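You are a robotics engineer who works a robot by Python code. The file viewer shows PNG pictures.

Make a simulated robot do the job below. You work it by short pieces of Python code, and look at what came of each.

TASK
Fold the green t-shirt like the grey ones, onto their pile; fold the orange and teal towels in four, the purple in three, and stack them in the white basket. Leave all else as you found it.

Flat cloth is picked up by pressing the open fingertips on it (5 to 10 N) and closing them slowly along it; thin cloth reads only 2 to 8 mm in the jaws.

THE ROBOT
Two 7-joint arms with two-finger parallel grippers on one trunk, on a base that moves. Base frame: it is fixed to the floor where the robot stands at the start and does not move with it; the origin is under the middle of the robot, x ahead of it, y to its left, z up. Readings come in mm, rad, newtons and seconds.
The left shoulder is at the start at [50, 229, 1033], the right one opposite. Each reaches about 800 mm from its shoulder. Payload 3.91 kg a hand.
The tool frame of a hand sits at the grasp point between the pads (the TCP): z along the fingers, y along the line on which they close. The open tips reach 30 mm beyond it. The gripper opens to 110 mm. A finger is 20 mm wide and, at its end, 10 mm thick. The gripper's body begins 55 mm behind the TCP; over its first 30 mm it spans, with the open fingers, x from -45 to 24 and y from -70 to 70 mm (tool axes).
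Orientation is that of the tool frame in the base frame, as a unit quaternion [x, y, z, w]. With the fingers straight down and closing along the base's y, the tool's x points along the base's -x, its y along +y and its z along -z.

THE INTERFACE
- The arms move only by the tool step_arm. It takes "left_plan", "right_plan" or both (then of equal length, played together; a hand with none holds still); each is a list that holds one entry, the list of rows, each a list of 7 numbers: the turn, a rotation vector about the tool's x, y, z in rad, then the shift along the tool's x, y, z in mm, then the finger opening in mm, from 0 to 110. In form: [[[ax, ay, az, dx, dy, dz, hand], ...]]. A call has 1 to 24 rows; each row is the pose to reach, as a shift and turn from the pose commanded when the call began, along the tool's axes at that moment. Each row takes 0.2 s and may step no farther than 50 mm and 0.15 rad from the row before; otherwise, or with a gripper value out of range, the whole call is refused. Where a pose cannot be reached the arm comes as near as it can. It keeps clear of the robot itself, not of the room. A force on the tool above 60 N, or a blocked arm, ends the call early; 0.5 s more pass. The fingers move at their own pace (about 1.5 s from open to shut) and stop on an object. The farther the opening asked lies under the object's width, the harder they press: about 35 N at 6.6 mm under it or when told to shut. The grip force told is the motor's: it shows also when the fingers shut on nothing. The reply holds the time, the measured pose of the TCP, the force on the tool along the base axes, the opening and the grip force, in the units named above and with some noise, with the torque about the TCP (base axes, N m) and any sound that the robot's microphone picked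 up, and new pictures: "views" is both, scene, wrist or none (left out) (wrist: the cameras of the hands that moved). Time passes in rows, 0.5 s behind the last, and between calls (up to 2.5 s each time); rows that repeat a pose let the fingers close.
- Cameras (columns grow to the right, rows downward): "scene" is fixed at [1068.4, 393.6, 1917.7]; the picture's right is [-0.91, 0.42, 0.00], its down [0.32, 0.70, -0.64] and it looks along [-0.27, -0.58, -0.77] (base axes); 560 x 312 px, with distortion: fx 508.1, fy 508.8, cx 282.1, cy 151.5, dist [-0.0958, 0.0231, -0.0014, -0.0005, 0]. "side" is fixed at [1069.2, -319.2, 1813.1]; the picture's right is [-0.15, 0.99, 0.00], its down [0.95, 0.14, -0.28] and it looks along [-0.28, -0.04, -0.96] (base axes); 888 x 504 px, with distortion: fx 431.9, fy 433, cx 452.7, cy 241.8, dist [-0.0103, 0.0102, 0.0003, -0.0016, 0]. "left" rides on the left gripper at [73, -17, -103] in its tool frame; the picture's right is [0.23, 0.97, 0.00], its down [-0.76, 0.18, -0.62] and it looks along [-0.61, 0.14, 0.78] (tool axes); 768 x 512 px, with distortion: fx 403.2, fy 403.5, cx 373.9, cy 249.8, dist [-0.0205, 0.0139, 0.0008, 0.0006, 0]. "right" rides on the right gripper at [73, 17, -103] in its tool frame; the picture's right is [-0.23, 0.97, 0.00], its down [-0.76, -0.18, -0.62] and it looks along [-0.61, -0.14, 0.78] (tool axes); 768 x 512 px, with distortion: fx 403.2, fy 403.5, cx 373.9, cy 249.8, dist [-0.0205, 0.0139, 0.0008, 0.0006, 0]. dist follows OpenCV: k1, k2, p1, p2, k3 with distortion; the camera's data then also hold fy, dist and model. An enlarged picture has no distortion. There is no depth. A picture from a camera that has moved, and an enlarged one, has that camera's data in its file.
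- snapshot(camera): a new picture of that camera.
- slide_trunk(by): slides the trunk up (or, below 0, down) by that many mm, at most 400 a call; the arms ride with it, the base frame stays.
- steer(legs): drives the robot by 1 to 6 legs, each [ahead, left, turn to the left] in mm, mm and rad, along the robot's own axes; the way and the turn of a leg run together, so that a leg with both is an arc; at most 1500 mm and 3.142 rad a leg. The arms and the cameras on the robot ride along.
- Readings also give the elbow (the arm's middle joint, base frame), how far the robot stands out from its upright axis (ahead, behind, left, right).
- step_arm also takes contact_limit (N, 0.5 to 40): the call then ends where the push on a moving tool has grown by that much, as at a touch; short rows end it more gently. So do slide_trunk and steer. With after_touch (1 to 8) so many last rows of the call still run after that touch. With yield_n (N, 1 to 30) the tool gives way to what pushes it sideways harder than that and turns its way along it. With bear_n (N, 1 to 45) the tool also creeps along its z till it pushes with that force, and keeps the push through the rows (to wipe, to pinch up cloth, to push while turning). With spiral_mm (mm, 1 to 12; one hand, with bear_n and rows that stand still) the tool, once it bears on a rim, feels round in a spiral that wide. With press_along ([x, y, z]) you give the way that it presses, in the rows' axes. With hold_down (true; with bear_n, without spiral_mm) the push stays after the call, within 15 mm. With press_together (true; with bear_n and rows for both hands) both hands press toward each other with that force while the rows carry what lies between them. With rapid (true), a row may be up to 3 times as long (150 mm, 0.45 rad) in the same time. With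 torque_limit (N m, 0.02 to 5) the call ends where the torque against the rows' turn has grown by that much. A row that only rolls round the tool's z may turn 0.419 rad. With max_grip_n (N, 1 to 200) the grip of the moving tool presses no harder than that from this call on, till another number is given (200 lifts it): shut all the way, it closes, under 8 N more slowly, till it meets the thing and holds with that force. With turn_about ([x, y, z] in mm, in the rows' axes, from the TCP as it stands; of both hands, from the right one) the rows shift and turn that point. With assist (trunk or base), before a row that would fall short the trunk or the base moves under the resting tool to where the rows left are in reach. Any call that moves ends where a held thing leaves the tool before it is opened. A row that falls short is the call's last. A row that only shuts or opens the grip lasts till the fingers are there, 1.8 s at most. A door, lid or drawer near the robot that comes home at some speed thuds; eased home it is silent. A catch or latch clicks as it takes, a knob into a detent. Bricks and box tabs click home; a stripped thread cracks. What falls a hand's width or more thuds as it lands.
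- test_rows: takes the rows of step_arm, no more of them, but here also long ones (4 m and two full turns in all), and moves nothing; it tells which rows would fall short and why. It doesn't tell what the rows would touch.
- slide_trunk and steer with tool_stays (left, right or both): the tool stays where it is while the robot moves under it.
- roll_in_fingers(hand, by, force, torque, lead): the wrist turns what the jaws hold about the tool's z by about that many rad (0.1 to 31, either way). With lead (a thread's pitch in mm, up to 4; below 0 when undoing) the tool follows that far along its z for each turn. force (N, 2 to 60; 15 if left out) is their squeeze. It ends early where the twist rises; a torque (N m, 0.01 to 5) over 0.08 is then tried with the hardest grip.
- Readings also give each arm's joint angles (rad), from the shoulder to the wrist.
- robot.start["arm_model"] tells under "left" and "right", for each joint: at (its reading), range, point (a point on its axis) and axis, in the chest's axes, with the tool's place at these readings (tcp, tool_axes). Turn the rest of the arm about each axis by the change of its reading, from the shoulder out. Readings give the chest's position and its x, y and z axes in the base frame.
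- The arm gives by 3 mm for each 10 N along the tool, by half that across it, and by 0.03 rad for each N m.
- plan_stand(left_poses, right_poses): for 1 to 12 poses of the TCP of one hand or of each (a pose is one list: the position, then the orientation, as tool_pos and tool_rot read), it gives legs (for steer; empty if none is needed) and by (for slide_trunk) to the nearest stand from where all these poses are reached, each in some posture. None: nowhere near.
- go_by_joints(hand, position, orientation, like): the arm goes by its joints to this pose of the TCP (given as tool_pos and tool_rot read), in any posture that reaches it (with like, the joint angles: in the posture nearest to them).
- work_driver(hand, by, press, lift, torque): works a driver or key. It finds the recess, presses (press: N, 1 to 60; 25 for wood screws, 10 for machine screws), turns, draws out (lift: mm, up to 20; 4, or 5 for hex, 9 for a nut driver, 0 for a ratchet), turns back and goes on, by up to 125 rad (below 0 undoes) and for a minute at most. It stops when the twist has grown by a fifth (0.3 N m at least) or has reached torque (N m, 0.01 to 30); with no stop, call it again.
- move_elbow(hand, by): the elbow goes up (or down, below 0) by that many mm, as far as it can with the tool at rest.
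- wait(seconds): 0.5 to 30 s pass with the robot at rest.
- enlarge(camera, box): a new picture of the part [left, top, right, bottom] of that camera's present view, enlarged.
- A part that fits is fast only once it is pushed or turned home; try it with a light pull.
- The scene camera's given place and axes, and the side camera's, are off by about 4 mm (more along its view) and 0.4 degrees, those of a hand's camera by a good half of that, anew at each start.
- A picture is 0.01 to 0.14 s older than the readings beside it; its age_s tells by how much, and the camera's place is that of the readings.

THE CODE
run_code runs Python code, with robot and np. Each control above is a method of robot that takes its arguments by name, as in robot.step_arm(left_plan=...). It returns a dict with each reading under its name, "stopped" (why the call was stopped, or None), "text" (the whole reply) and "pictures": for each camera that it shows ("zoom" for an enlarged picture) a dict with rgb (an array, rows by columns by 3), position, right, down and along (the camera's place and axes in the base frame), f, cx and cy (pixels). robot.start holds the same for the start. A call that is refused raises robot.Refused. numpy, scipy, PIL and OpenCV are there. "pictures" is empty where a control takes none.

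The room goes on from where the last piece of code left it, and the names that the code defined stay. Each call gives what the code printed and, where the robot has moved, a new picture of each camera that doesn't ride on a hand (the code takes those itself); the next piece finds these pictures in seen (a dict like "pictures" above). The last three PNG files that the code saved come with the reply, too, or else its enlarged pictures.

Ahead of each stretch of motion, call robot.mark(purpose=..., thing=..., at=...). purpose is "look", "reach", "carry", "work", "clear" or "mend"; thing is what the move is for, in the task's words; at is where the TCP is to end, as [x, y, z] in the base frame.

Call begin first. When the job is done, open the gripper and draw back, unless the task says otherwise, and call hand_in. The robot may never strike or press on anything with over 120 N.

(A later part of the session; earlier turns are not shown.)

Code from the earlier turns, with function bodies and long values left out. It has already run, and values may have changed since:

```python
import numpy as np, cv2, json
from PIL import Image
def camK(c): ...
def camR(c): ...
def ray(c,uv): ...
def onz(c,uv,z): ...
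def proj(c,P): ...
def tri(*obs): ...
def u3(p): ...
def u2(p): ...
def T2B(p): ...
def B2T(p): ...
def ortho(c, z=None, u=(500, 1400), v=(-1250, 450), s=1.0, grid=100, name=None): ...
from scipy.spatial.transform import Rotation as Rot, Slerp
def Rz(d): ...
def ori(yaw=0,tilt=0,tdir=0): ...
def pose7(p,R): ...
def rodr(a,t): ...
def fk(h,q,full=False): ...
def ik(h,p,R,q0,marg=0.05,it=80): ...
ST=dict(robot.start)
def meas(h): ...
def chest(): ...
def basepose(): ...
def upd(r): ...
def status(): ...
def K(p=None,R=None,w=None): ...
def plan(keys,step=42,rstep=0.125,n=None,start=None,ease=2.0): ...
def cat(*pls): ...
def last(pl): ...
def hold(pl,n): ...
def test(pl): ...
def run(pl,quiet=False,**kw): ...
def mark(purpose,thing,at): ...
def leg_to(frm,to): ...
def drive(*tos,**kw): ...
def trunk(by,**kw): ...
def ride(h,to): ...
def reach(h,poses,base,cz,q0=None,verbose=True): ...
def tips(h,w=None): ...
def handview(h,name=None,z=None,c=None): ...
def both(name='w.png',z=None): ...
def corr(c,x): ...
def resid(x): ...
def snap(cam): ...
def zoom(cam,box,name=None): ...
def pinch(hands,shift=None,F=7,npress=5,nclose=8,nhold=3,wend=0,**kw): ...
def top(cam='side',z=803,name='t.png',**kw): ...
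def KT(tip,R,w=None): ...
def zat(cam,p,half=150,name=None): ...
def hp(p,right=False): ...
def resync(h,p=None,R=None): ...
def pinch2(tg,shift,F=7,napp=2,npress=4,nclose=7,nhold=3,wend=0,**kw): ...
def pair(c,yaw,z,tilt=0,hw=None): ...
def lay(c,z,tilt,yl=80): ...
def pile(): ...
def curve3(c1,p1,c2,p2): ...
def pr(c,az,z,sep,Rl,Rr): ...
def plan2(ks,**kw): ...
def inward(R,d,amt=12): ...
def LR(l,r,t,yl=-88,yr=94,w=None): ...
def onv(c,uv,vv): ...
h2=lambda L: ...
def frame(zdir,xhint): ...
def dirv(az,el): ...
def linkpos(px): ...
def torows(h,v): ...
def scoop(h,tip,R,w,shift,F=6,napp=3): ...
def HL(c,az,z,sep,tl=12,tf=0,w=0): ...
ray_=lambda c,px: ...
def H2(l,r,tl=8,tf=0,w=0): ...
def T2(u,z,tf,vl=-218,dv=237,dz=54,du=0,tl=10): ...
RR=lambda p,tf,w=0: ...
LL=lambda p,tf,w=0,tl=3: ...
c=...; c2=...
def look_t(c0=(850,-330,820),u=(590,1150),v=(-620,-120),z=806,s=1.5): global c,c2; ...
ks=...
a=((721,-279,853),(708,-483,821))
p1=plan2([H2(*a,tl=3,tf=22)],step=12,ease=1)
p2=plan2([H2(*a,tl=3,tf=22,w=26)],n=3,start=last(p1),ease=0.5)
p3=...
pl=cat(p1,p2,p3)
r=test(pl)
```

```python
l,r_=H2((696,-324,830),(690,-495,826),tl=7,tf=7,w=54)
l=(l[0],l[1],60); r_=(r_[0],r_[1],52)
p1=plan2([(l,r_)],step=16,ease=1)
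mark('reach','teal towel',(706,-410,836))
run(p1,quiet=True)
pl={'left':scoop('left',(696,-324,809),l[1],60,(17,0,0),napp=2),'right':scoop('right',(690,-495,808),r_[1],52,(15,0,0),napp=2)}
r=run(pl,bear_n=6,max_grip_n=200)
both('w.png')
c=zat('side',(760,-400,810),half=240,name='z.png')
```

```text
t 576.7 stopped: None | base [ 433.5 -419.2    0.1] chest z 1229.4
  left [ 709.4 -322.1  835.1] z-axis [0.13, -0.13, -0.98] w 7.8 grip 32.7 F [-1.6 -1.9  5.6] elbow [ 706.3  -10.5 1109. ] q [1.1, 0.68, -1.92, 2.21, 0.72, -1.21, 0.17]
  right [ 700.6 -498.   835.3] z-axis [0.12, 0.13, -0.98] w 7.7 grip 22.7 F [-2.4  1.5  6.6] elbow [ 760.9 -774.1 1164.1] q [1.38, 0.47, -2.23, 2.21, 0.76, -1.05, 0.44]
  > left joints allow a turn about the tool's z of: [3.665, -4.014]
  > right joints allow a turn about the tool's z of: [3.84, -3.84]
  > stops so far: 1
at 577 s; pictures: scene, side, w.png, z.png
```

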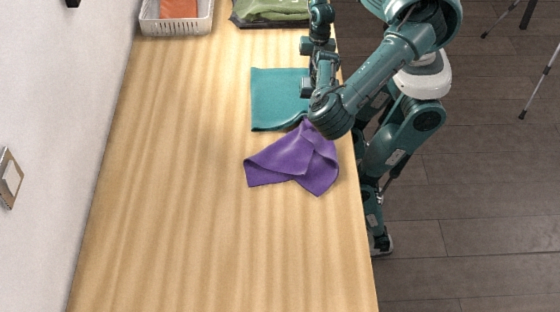

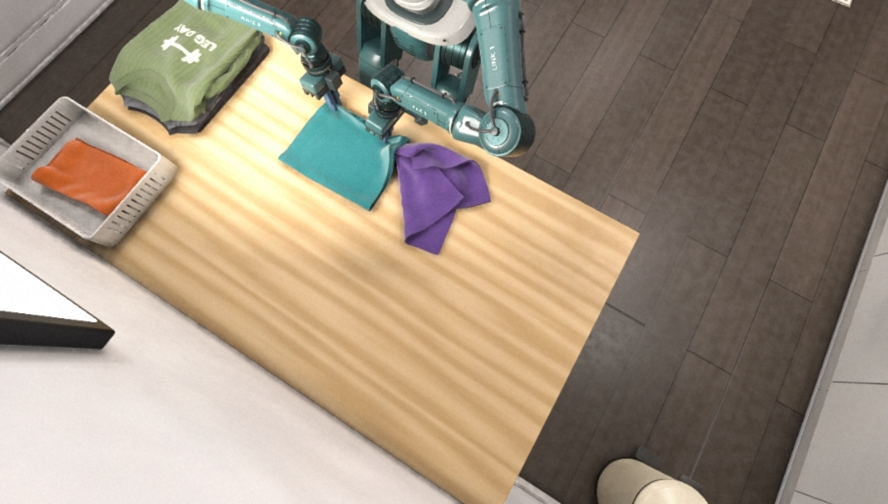

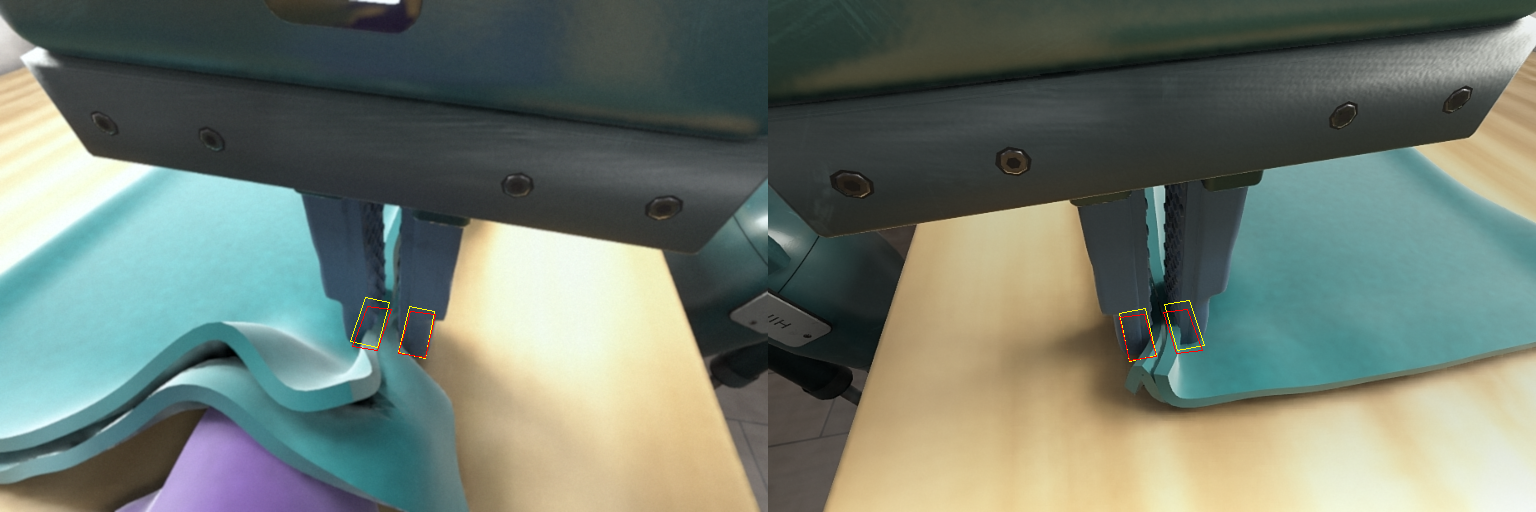

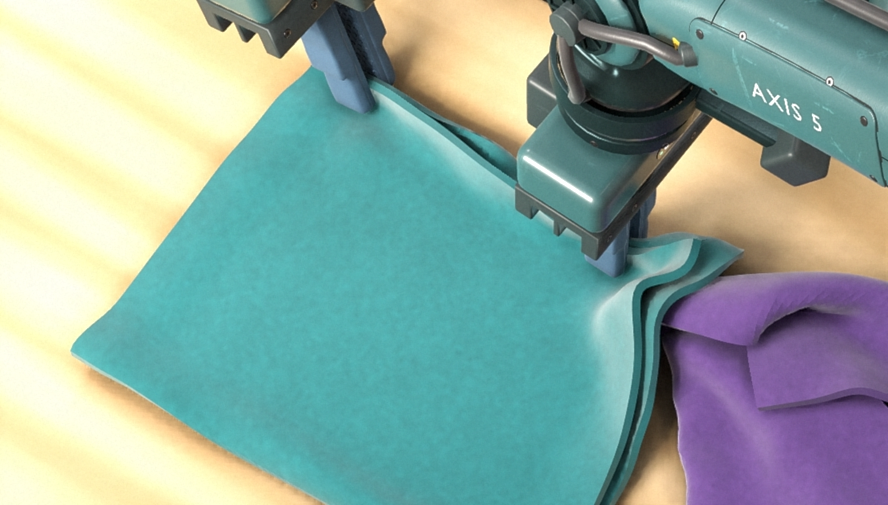

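```python
pl=plan2([H2((722,-323,840),(715,-494,838),tl=7,tf=7),H2((755,-322,878),(753,-494,876),tl=7,tf=3),H2((795,-322,893),(795,-494,893),tl=7,tf=-3),H2((835,-322,884),(837,-494,884),tl=7,tf=-12),H2((862,-322,860),(865,-494,860),tl=7,tf=-20)],step=20)
r=test(pl)
if 'every row' in r['text']:
    mark('work','teal towel',(875,-408,888))
    run(pl,max_grip_n=200)
    look_t(u=(700,980),v=(-570,-190),z=815,s=2); both('w.png')
```

```text
test(14 rows): every row is in reach
t 580.1 stopped: None | base [ 433.9 -419.2    0.1] chest z 1229.1
  left [ 873.  -317.6  887. ] z-axis [-0.33, -0.12, -0.94] w 7.5 grip 31.5 F [-0.3 -2.8  0.3] elbow [ 756.8  -67.4 1146.2] q [1.28, 0.47, -1.66, 1.4, 1.7, -1.41, -0.65]
  right [ 876.6 -497.4  886.2] z-axis [-0.34, 0.12, -0.93] w 6.6 grip 19.3 F [-0.5  3.2  0.4] elbow [ 777.7 -741.  1186.1] q [1.45, 0.37, -1.94, 1.34, 1.93, -1.26, -0.68]
  > left joints allow a turn about the tool's z of: [2.269, -3.665]
  > right joints allow a turn about the tool's z of: [3.84, -2.269]
  > stops so far: 1
at 580 s; pictures: scene, side, t.png, w.png
```

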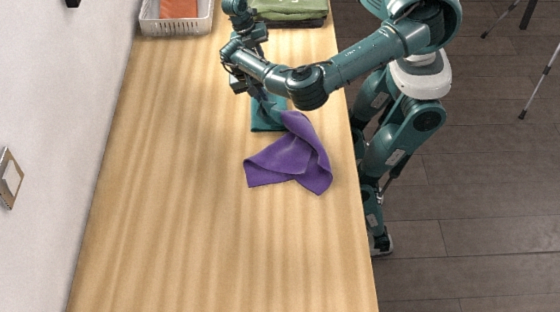

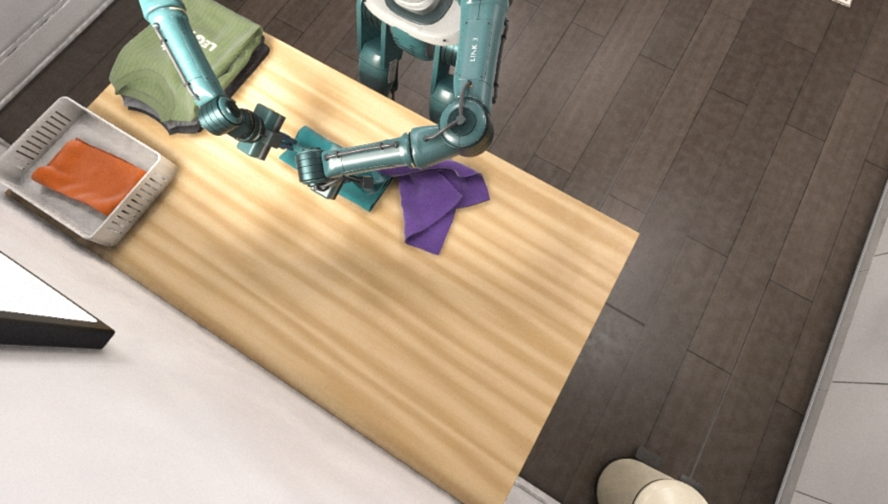

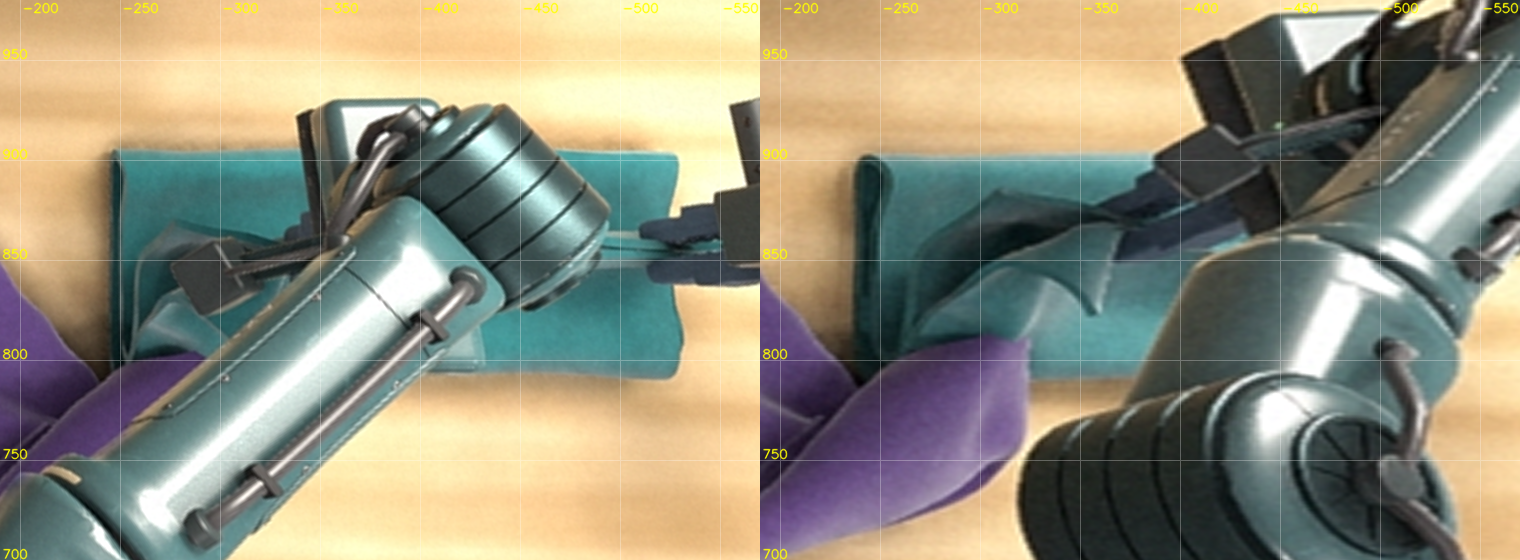

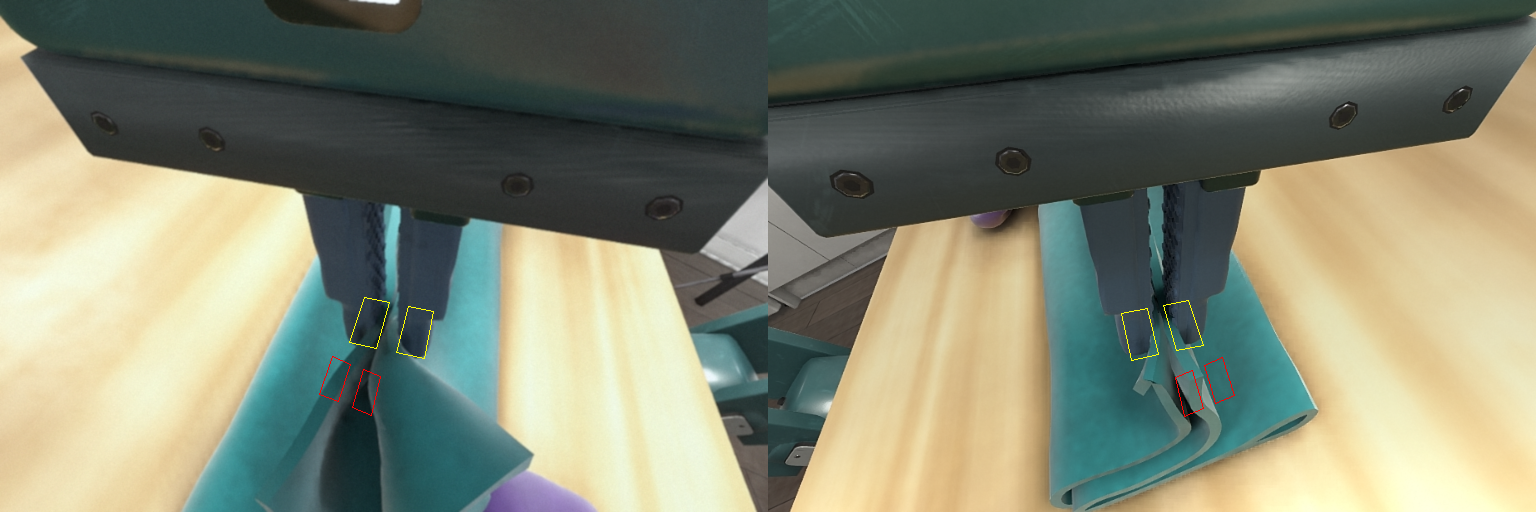

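```python
a=((876,-322,836),(878,-493,831))
p1=plan2([H2(*a,tl=7,tf=-22)],step=14,ease=1)
p2=plan2([H2(*a,tl=7,tf=-22,w=26)],n=3,start=last(p1),ease=0.5)
p3=plan2([H2((900,-312,840),(902,-493,834),tl=6,tf=-14,w=30),H2((925,-285,852),(922,-496,856),tl=4,tf=-6,w=32),H2((925,-225,925),(890,-500,940),tl=3,tf=0,w=36)],step=22,start=last(p2))
pl=cat(p1,p2,p3)
r=test(pl)
if 'every row' in r['text']:
    mark('work','teal towel',(890,-408,860))
    r=run(pl)
    look_t(c0=(830,-280,820),u=(640,990),v=(-570,-50),z=818,s=1.45); both('w.png')
```

```text
test(17 rows): every row is in reach
t 583.9 stopped: None | base [ 434.  -419.6    0.1] chest z 1229.1
  left [ 926.  -222.4  954.5] z-axis [0.01, -0.05, -1.0] w 35.5 grip 0.0 F [0.1 0.1 0.2] elbow [ 724.2    3.6 1199.9] q [1.46, 0.74, -1.68, 1.62, 1.5, -1.35, -0.68]
  right [ 890.1 -502.8  970. ] z-axis [-0.01, 0.05, -1.0] w 35.4 grip 0.0 F [-0.5 -0.   0.2] elbow [ 769.  -765.1 1267. ] q [1.74, 0.45, -2.0, 1.69, 1.7, -1.15, -0.38]
  > left joints allow a turn about the tool's z of: [2.269, -3.665]
  > right joints allow a turn about the tool's z of: [3.491, -2.618]
  > stops so far: 1
at 584 s; pictures: scene, side, t.png, w.png
```

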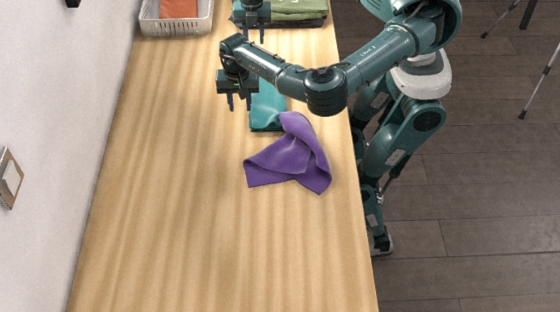

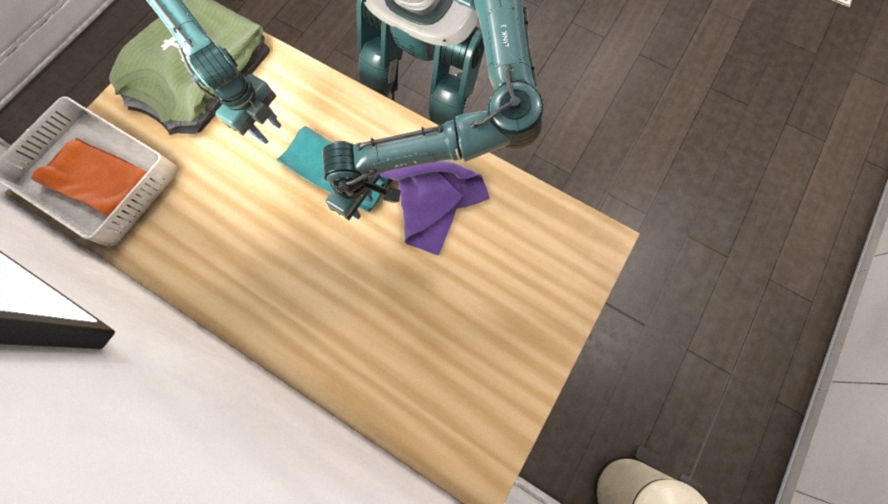

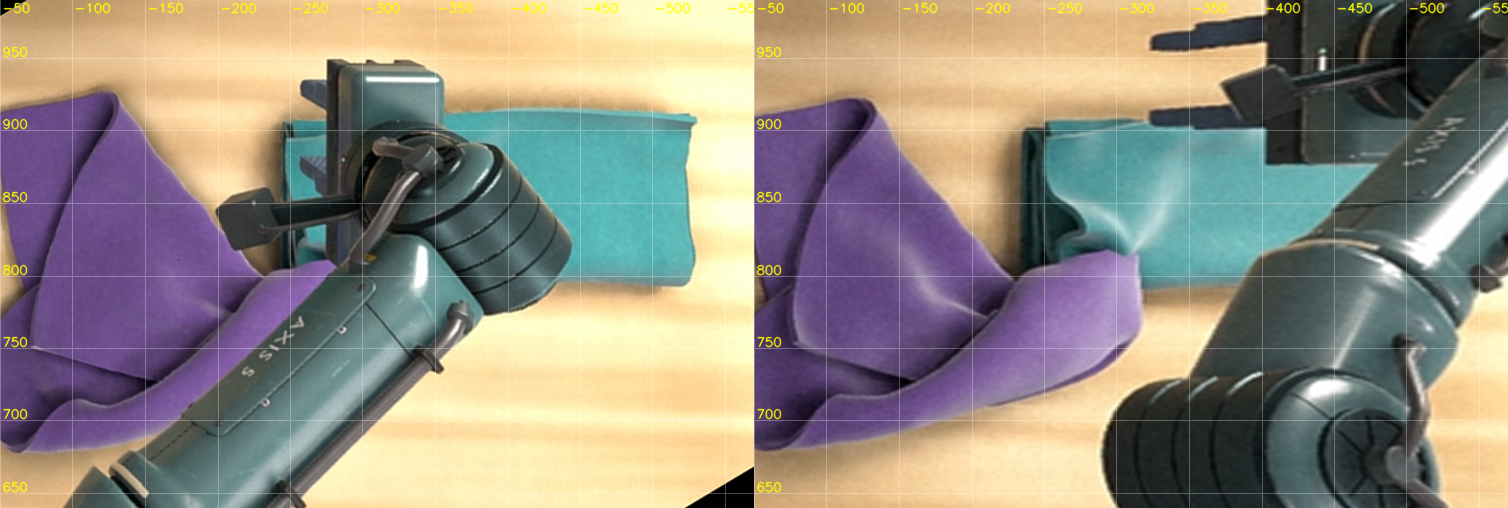

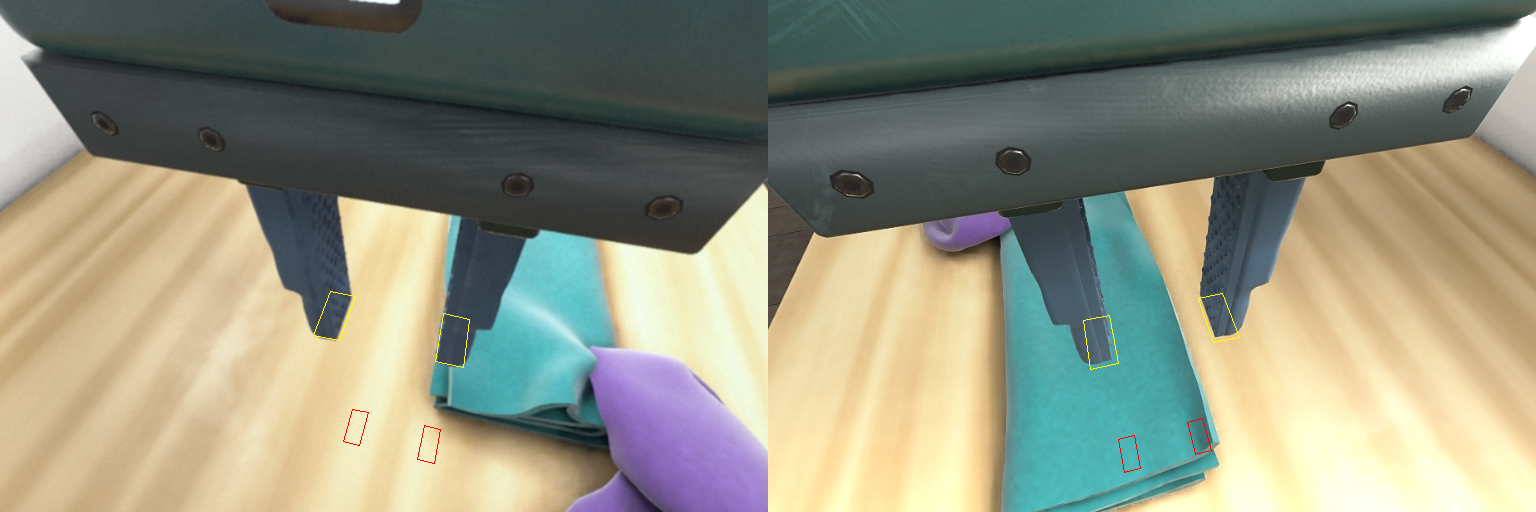

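```python
cp=zat('side',(820,-110,810),half=250,name='z.png')
cq=zat('scene',(800,-130,810),half=240); Image.fromarray(cq['rgb']).resize((1120,624),Image.LANCZOS).save('z2.png')
a=ortho(cp,z=806,u=(640,980),v=(-330,50),s=2,grid=50); b=ortho(cq,z=806,u=(640,980),v=(-330,50),s=2,grid=50); Image.fromarray(np.hstack([a,b])).save('t.png')
```

```text
at 584 s; pictures: z.png, z2.png, t.png
```

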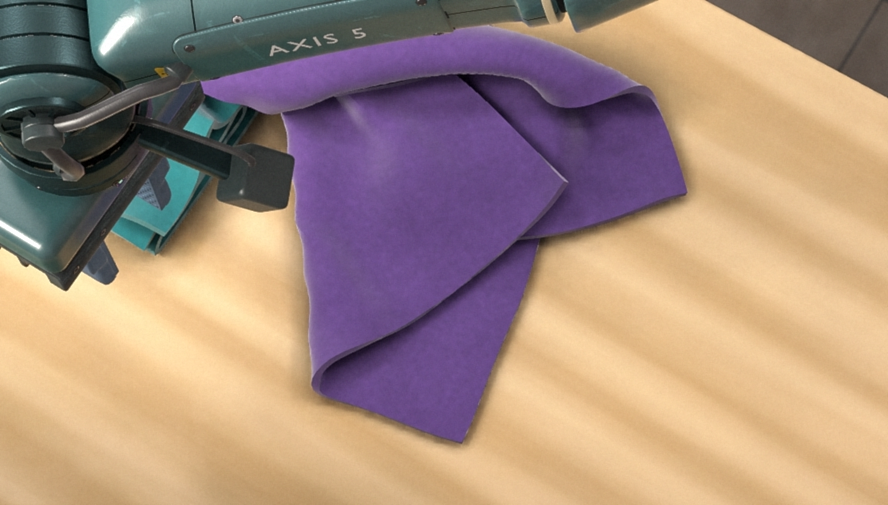

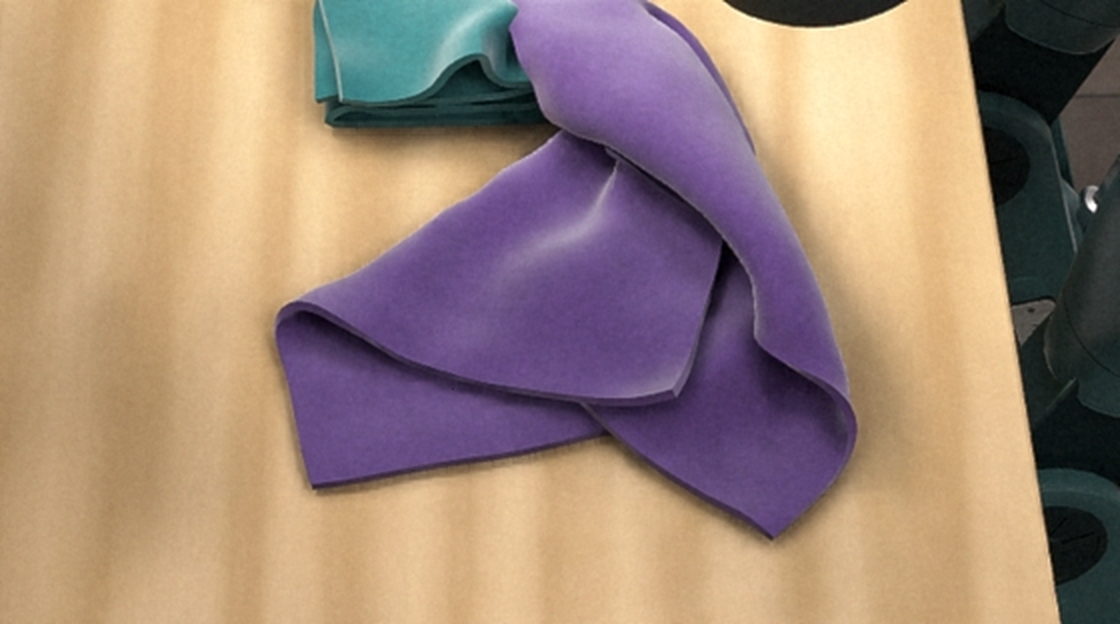

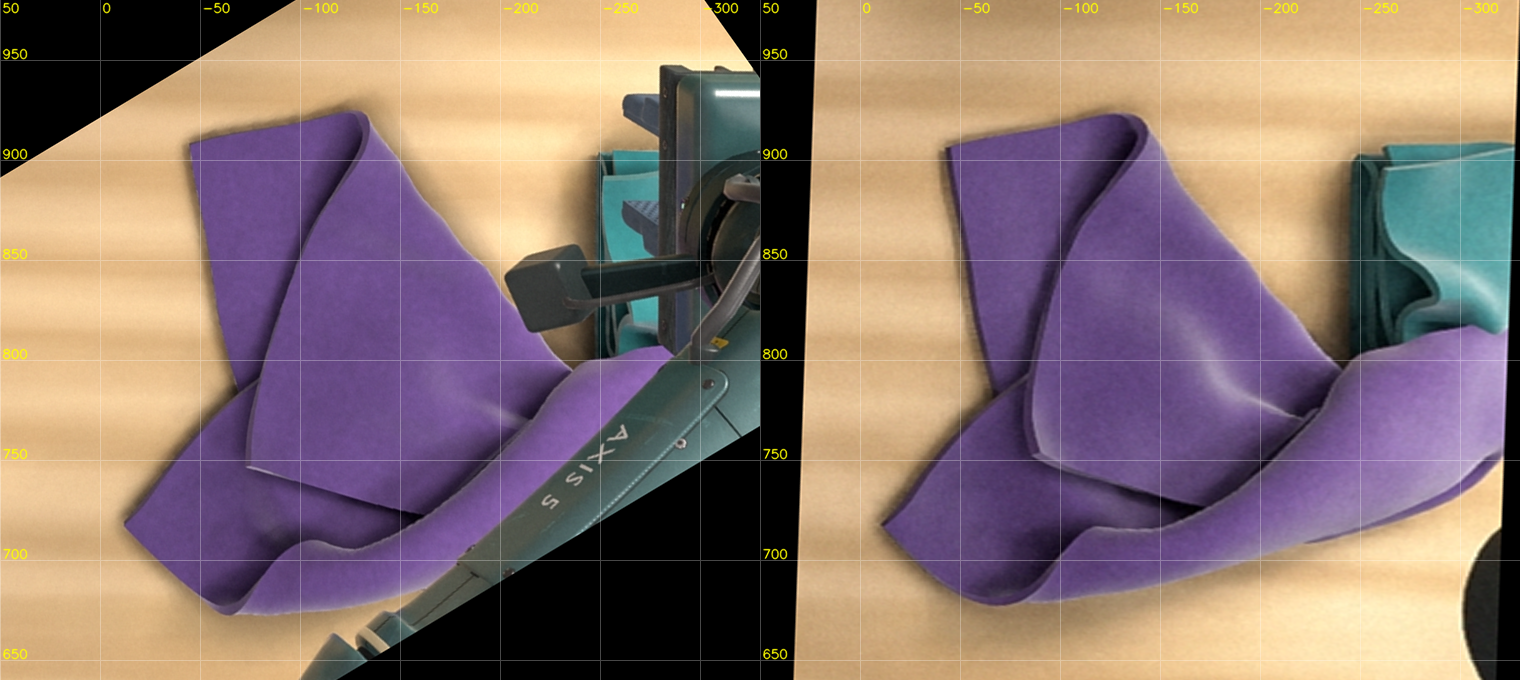

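```python
def OR(xaz,tilt=0,tdir=0,tilt2=0,tdir2=0):
    """camera side toward xaz; tips lean by tilt toward tdir (plus a second lean)"""
    z=np.array([0,0,-1.])+np.tan(np.radians(tilt))*dirv(tdir,0)+np.tan(np.radians(tilt2))*dirv(tdir2,0)
    z/=np.linalg.norm(z); d=np.array([0,0,-1.]); ax=np.cross(d,z); s=np.linalg.norm(ax)
    Q=np.eye(3) if s<1e-9 else Rot.from_rotvec(ax/s*np.arcsin(s)).as_matrix()
    return Q@frame(d,dirv(xaz,0))
def PR(tip,R): k=KT(tip,R); return (k[0],k[1])
print('pickup'); B=(397,-330,35)
ql=reach('left',[PR((700,60,900),OR(130)),PR((727,-31,805),OR(138,4,-132))],B,1229)
qr=reach('right',[PR((830,-130,940),OR(-55)),PR((850,-110,930),OR(-110)),PR((880,-80,900),OR(-165)),PR((901,-55,805),OR(146,4,-124))],B,1229)
print('hang'); B=(397,-555,35)
ql=reach('left',[PR((668,-290,1100),OR(180,5,0))],B,1229,q0=ql[-1][0]); qr=reach('right',[PR((1085,-290,1100),OR(180,15,0,15,90))],B,1229,q0=qr[-1][0])
print('end'); B=(397,-660,35)
ql=reach('left',[PR((668,-555,815),OR(180,0,0))],B,1229,q0=ql[-1][0]); qr=reach('right',[PR((1085,-555,815),OR(215,15,0,15,90))],B,1229,q0=qr[-1][0])
print('flap'); B=(405,-430,-12)
ql=reach('left',[PR((1090,-310,805),OR(90))],B,1150,q0=ql[-1][0]); qr=reach('right',[PR((1085,-555,825),OR(235,32,0))],B,1150,q0=qr[-1][0])
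```

```text
pickup
left [700.  60. 930.] err 0.1 0.0 q [1.43, 0.61, -1.72, 1.65, 1.43, -1.35, -0.42] elbow [ 428.3  169.2 1188.4] d 443 
left [728.4 -29.4 834.9] err 0.0 0.0 q [1.25, 0.33, -1.78, 1.44, 1.37, -1.24, -0.19] elbow [ 490.6  116.1 1129.9] d 486 
right [ 830. -130.  970.] err 0.0 0.0 q [1.74, 0.4, -2.01, 1.62, 1.71, -1.19, -0.41] elbow [ 866.7 -408.  1268.4] d 449 
right [ 850. -110.  960.] err 0.0 0.0 q [1.72, 0.33, -2.05, 1.48, 1.77, -1.17, 0.46] elbow [ 860.8 -387.7 1264.8] d 478 
right [880. -80. 930.] err 0.0 0.0 q [1.65, 0.21, -2.09, 1.21, 1.84, -1.13, 1.26] elbow [ 848.2 -352.6 1242.9] d 525 
right [902.2 -53.3 834.9] err 0.2 0.0 q [1.36, -0.06, -2.14, 0.56, 1.96, -1.17, 1.79] elbow [ 794.4 -288.5 1153.7] d 597 
hang
left [ 665.4 -290.  1129.9] err 0.1 0.0 q [1.72, 0.53, -1.42, 2.02, 1.72, -1.66, 0.9] elbow [ 451.8  -67.6 1272.9] d 357 
right [1077.5 -297.5 1128.1] err 0.0 0.0 q [1.82, 0.21, -1.98, 0.6, 1.94, -1.22, 0.96] elbow [ 841.1 -579.  1295.9] d 595 
end
left [ 668. -555.  845.] err 0.0 0.0 q [1.23, 0.01, -1.91, 1.74, 1.17, -1.31, 1.23] elbow [ 553.5 -290.2 1119.6] d 425 
right [1077.5 -562.5  843.1] err 0.1 0.0 q [1.45, 0.63, -2.14, 1.06, 1.69, -0.62, 0.47] elbow [ 876.9 -809.2 1186.3] d 547 
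flap
left [1090. -310.  835.] err 0.2 0.0 q [1.39, 0.21, -1.76, 0.32, 1.73, -1.33, -1.25] elbow [ 806.1 -235.9 1092. ] d 608 
right [1069.1 -555.   850.4] err 0.0 0.0 q [1.5, -0.11, -2.14, 0.67, 1.58, -0.72, -0.2] elbow [ 715.2 -676.7 1118.7] d 589
at 584 s; pictures: none, as the robot has not moved
```

```python
mark('reach','purple towel',(727,-31,860))
drive((402,-372,10),(397,-300,35))
RL3=OR(138,4,-132); RR2=OR(146,4,-124)
pl=plan({'left':[KT((705,80,905),OR(130),34),KT((716,20,875),OR(134),34),KT((724,-18,850),OR(137,3,-132),34),KT((727,-30,830),RL3,34)],
         'right':[KT((860,-115,935),OR(-85),38),KT((895,-110,930),OR(-120),40),KT((925,-100,925),OR(-155),40),KT((945,-90,915),OR(-185,6,-20),40)]},step=30,rstep=0.14)
r=test(pl)
if 'every row' in r['text']:
    run(pl)
    both('w.png')
```

```text
t 586.4 stopped: None | base [ 395.8 -300.    34.8] chest z 1229.0
  left [687.6 142.5 954.3] z-axis [0.03, -0.04, -1.0] w 35.5 grip 0.0 F [0.1 0.1 0.1] elbow [ 392.5  214.3 1199. ] q [1.46, 0.74, -1.68, 1.62, 1.51, -1.35, -0.69]
  right [ 818.3 -108.9  969.7] z-axis [-0.03, 0.04, -1.0] w 35.4 grip 0.1 F [-0.2 -0.1  0.2] elbow [ 868.4 -392.4 1267. ] q [1.73, 0.44, -2.0, 1.69, 1.71, -1.15, -0.38]
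  > stops so far: 1
test(19 rows): every row is in reach
t 590.5 stopped: None | base [ 395.8 -299.4   34.8] chest z 1227.5
  left [728.7 -27.6 859.5] z-axis [-0.04, -0.05, -1.0] w 35.5 grip 0.0 F [-0.   0.3  0.5] elbow [ 499.5  143.  1136.9] q [1.28, 0.31, -1.75, 1.51, 1.36, -1.3, -0.09]
  right [941.9 -87.9 944.5] z-axis [0.09, -0.03, -0.99] w 38.4 grip 0.0 F [-0.3 -0.1  0.2] elbow [ 856.1 -347.7 1256.1] q [1.7, 0.3, -2.15, 1.19, 1.8, -1.15, 1.52]
  > left joints allow a turn about the tool's z of: [2.793, -3.142]
  > right joints allow a turn about the tool's z of: [1.571, -4.538]
  > stops so far: 1
at 591 s; pictures: scene, side, w.png
```

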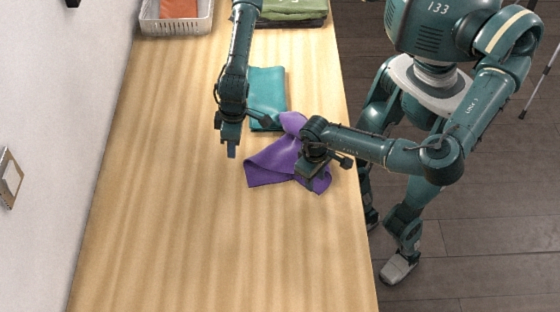

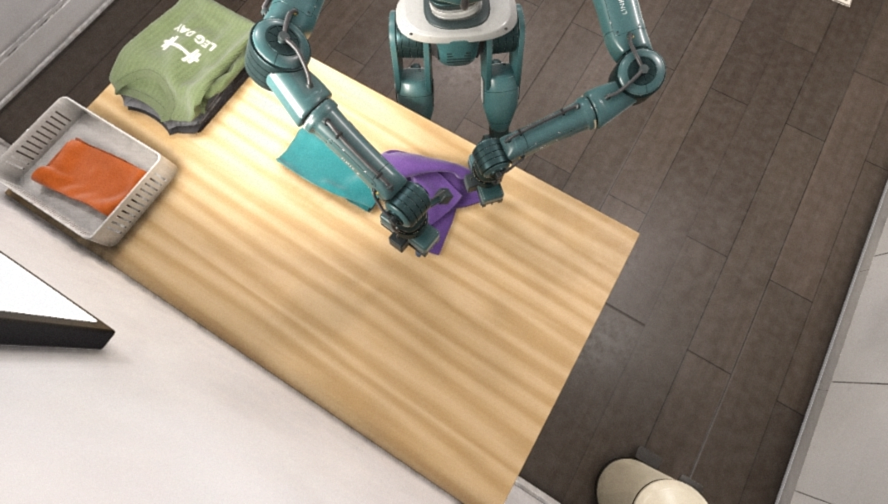

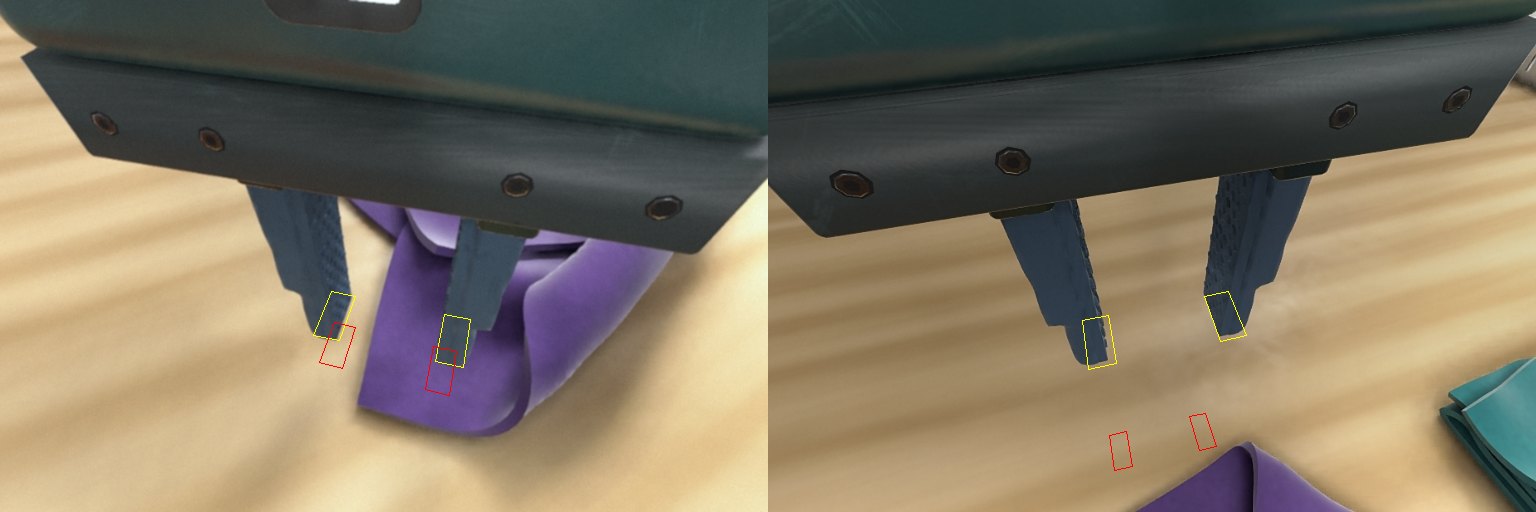

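```python
n3=dirv(-132,0)
pl={'left':scoop('left',(727.5,-30,806),RL3,35,n3*8,napp=3)}
mark('reach','purple towel',(724,-34,835))
r=run(pl,bear_n=6,max_grip_n=200)
if ST['left_width']>1.5:
    pl=plan({'left':[KT((712,-34,835),OR(140,5,-20),0),KT((685,-32,872),OR(146,12,-10),0)],
             'right':[KT((925,-68,872),OR(-202,4,-80),40),KT((902,-55,830),RR2,40)]},step=24)
    r=test(pl)
    if 'every row' in r['text']:
        mark('reach','purple towel',(902,-55,860))
        run(pl,max_grip_n=200)
both('w.png')
```

```text
t 593.6 stopped: None | base [ 395.6 -299.8   34.8] chest z 1227.5
  left [724.9 -36.1 836.3] z-axis [-0.04, -0.06, -1.0] w 2.7 grip 35.1 F [-0.  -2.   7.6] elbow [ 498.7  137.2 1121.9] q [1.23, 0.29, -1.76, 1.49, 1.33, -1.26, -0.09]
  right [941.6 -88.3 944.7] z-axis [0.1, -0.03, -0.99] w 38.4 grip 0.1 F [-0.2  0.   0.3] elbow [ 856.7 -348.4 1255.9] q [1.7, 0.3, -2.15, 1.19, 1.8, -1.15, 1.52]
  > left joints allow a turn about the tool's z of: [2.793, -3.665]
  > stops so far: 1
test(7 rows): every row is in reach
t 595.6 stopped: None | base [ 395.8 -299.3   34.8] chest z 1229.3
  left [677.5 -28.6 898.4] z-axis [0.21, -0.03, -0.98] w 2.7 grip 35.5 F [0.4 0.1 0. ] elbow [ 434.2  188.2 1147. ] q [1.28, 0.57, -1.74, 1.98, 1.06, -1.23, 0.3]
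  right [902.6 -52.2 859.7] z-axis [-0.04, -0.06, -1.0] w 38.4 grip 0.2 F [-0.3  0.2  0.4] elbow [ 827.7 -294.6 1187. ] q [1.47, 0.1, -2.13, 0.87, 1.91, -1.14, 1.91]
  > left joints allow a turn about the tool's z of: [3.665, -3.665]
  > right joints allow a turn about the tool's z of: [1.222, -4.887]
  > stops so far: 1
at 596 s; pictures: scene, side, w.png
```

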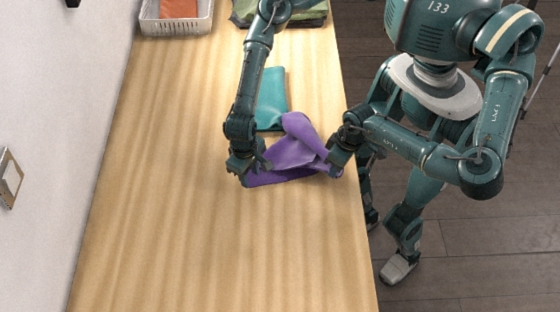

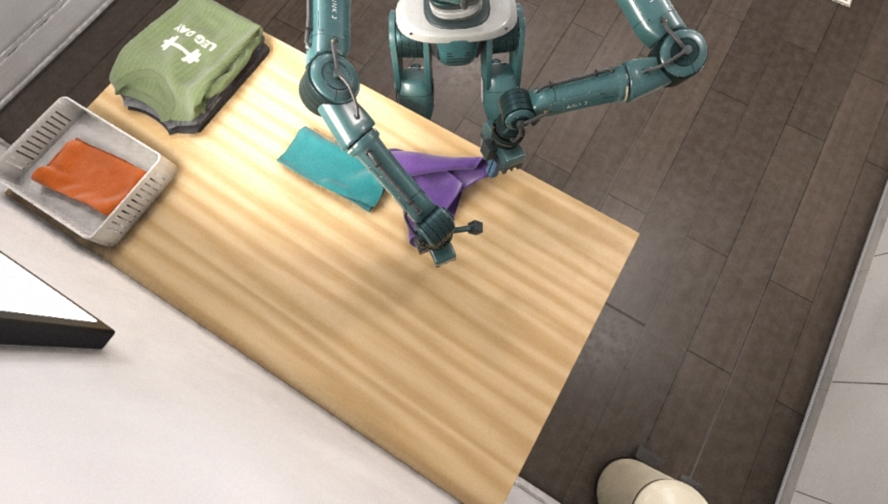

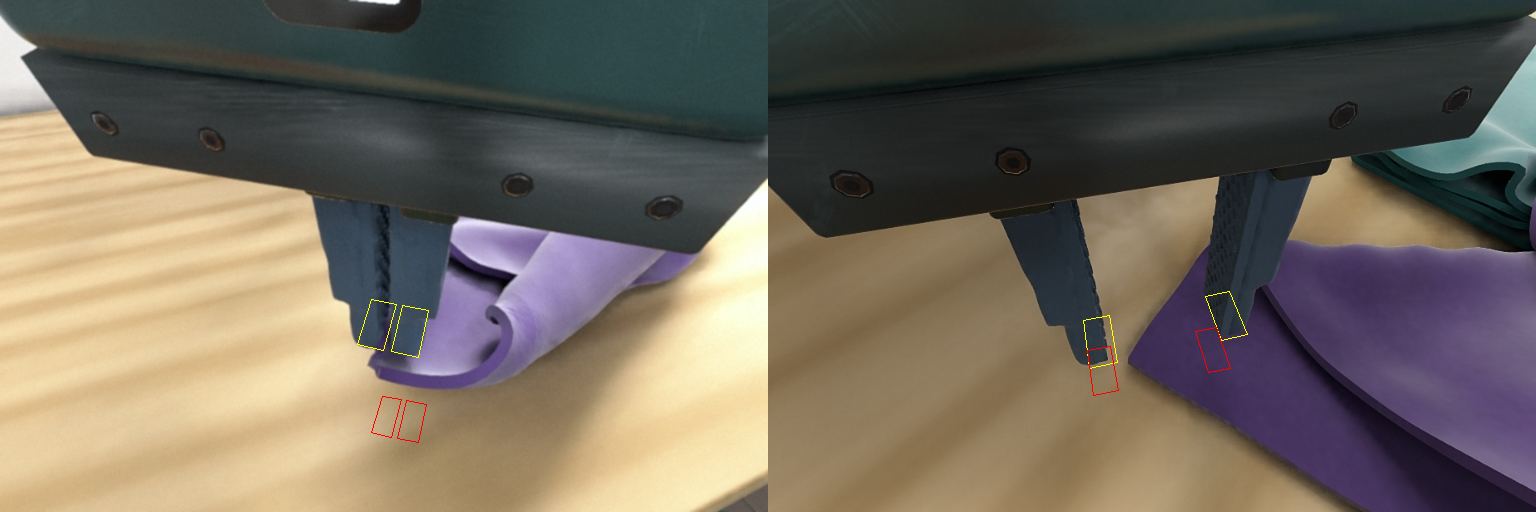

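```python
d2=dirv(-124,0)
tip=np.array([902,-55,806])+dirv(-34,0)*2.5+d2*1
pl={'right':scoop('right',tip,RR2,38,d2*10,napp=3)}
mark('reach','purple towel',(898,-63,835))
r=run(pl,bear_n=6,max_grip_n=200)
both('w.png')
```

```text
t 598.7 stopped: None | base [ 395.3 -299.4   34.8] chest z 1229.3
  left [677.3 -28.8 898.3] z-axis [0.21, -0.03, -0.98] w 2.7 grip 34.8 F [ 0.1 -0.2  0. ] elbow [ 434.2  188.2 1147. ] q [1.28, 0.56, -1.74, 1.98, 1.06, -1.23, 0.3]
  right [899.1 -61.4 834.9] z-axis [-0.04, -0.06, -1.0] w 3.6 grip 10.3 F [-1.3  0.8  5.8] elbow [ 827.9 -299.9 1172.1] q [1.42, 0.12, -2.13, 0.87, 1.87, -1.1, 1.91]
  > right joints allow a turn about the tool's z of: [1.047, -4.887]
  > stops so far: 1
at 599 s; pictures: scene, side, w.png
```

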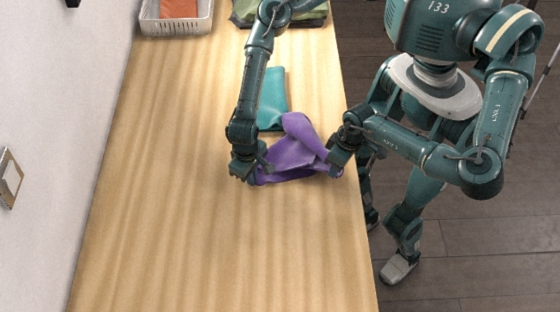

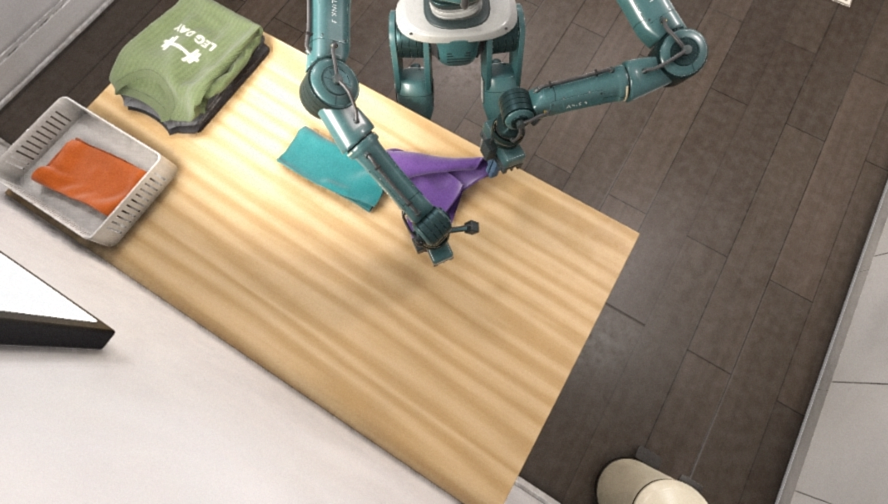

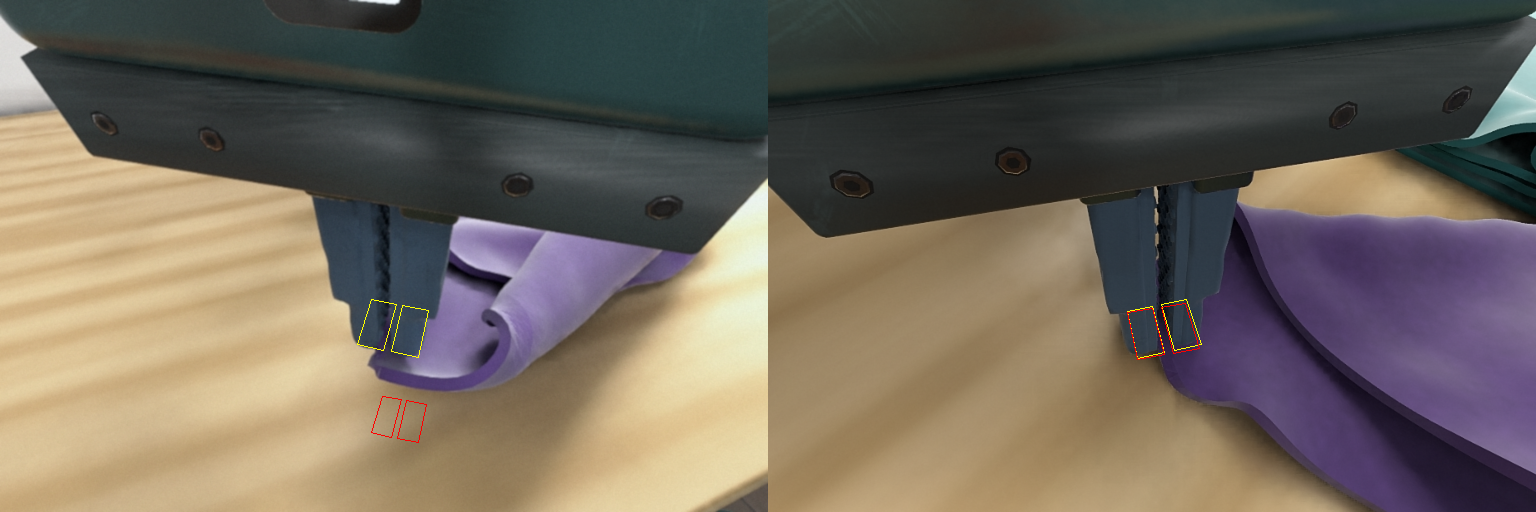

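```python
pl=plan({'left':[KT((682,-45,900),OR(152,10,-10),0),KT((678,-110,975),OR(168,8,-20),0),KT((675,-170,1030),OR(178,6,-30),0)],
         'right':[KT((915,-68,870),OR(152,4,-124),0),KT((965,-115,965),OR(168,4,-90),0),KT((1015,-170,1030),OR(178,4,-60),0)]},step=30)
r=test(pl)
if 'every row' in r['text']:
    mark('work','purple towel',(845,-170,1060))
    run(pl,max_grip_n=200)
    c=zat('side',(850,-230,900),half=330,name='z.png'); c2=zat('scene',(850,-230,900),half=330); Image.fromarray(c2['rgb']).resize((1120,624),Image.LANCZOS).save('z2.png')
```

```text
test(12 rows): every row is in reach
t 601.7 stopped: None | base [ 395.6 -299.3   34.8] chest z 1228.5
  left [ 672.  -168.4 1059.4] z-axis [0.09, -0.05, -0.99] w 2.7 grip 35.3 F [ 0.1  0.  -0.1] elbow [ 542.4  117.5 1204.9] q [1.48, 0.16, -1.44, 2.03, 1.48, -1.64, 1.22]
  right [1013.4 -169.5 1056.4] z-axis [0.04, -0.06, -1.0] w 3.2 grip 9.1 F [-0.6 -0.1 -0.1] elbow [ 868.4 -420.7 1296. ] q [1.85, 0.53, -2.04, 1.16, 1.87, -1.42, 1.2]
  > left joints allow a turn about the tool's z of: [4.189, -1.745]
  > right joints allow a turn about the tool's z of: [1.92, -4.189]
  > stops so far: 1
at 602 s; pictures: scene, side, z.png, z2.png
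```

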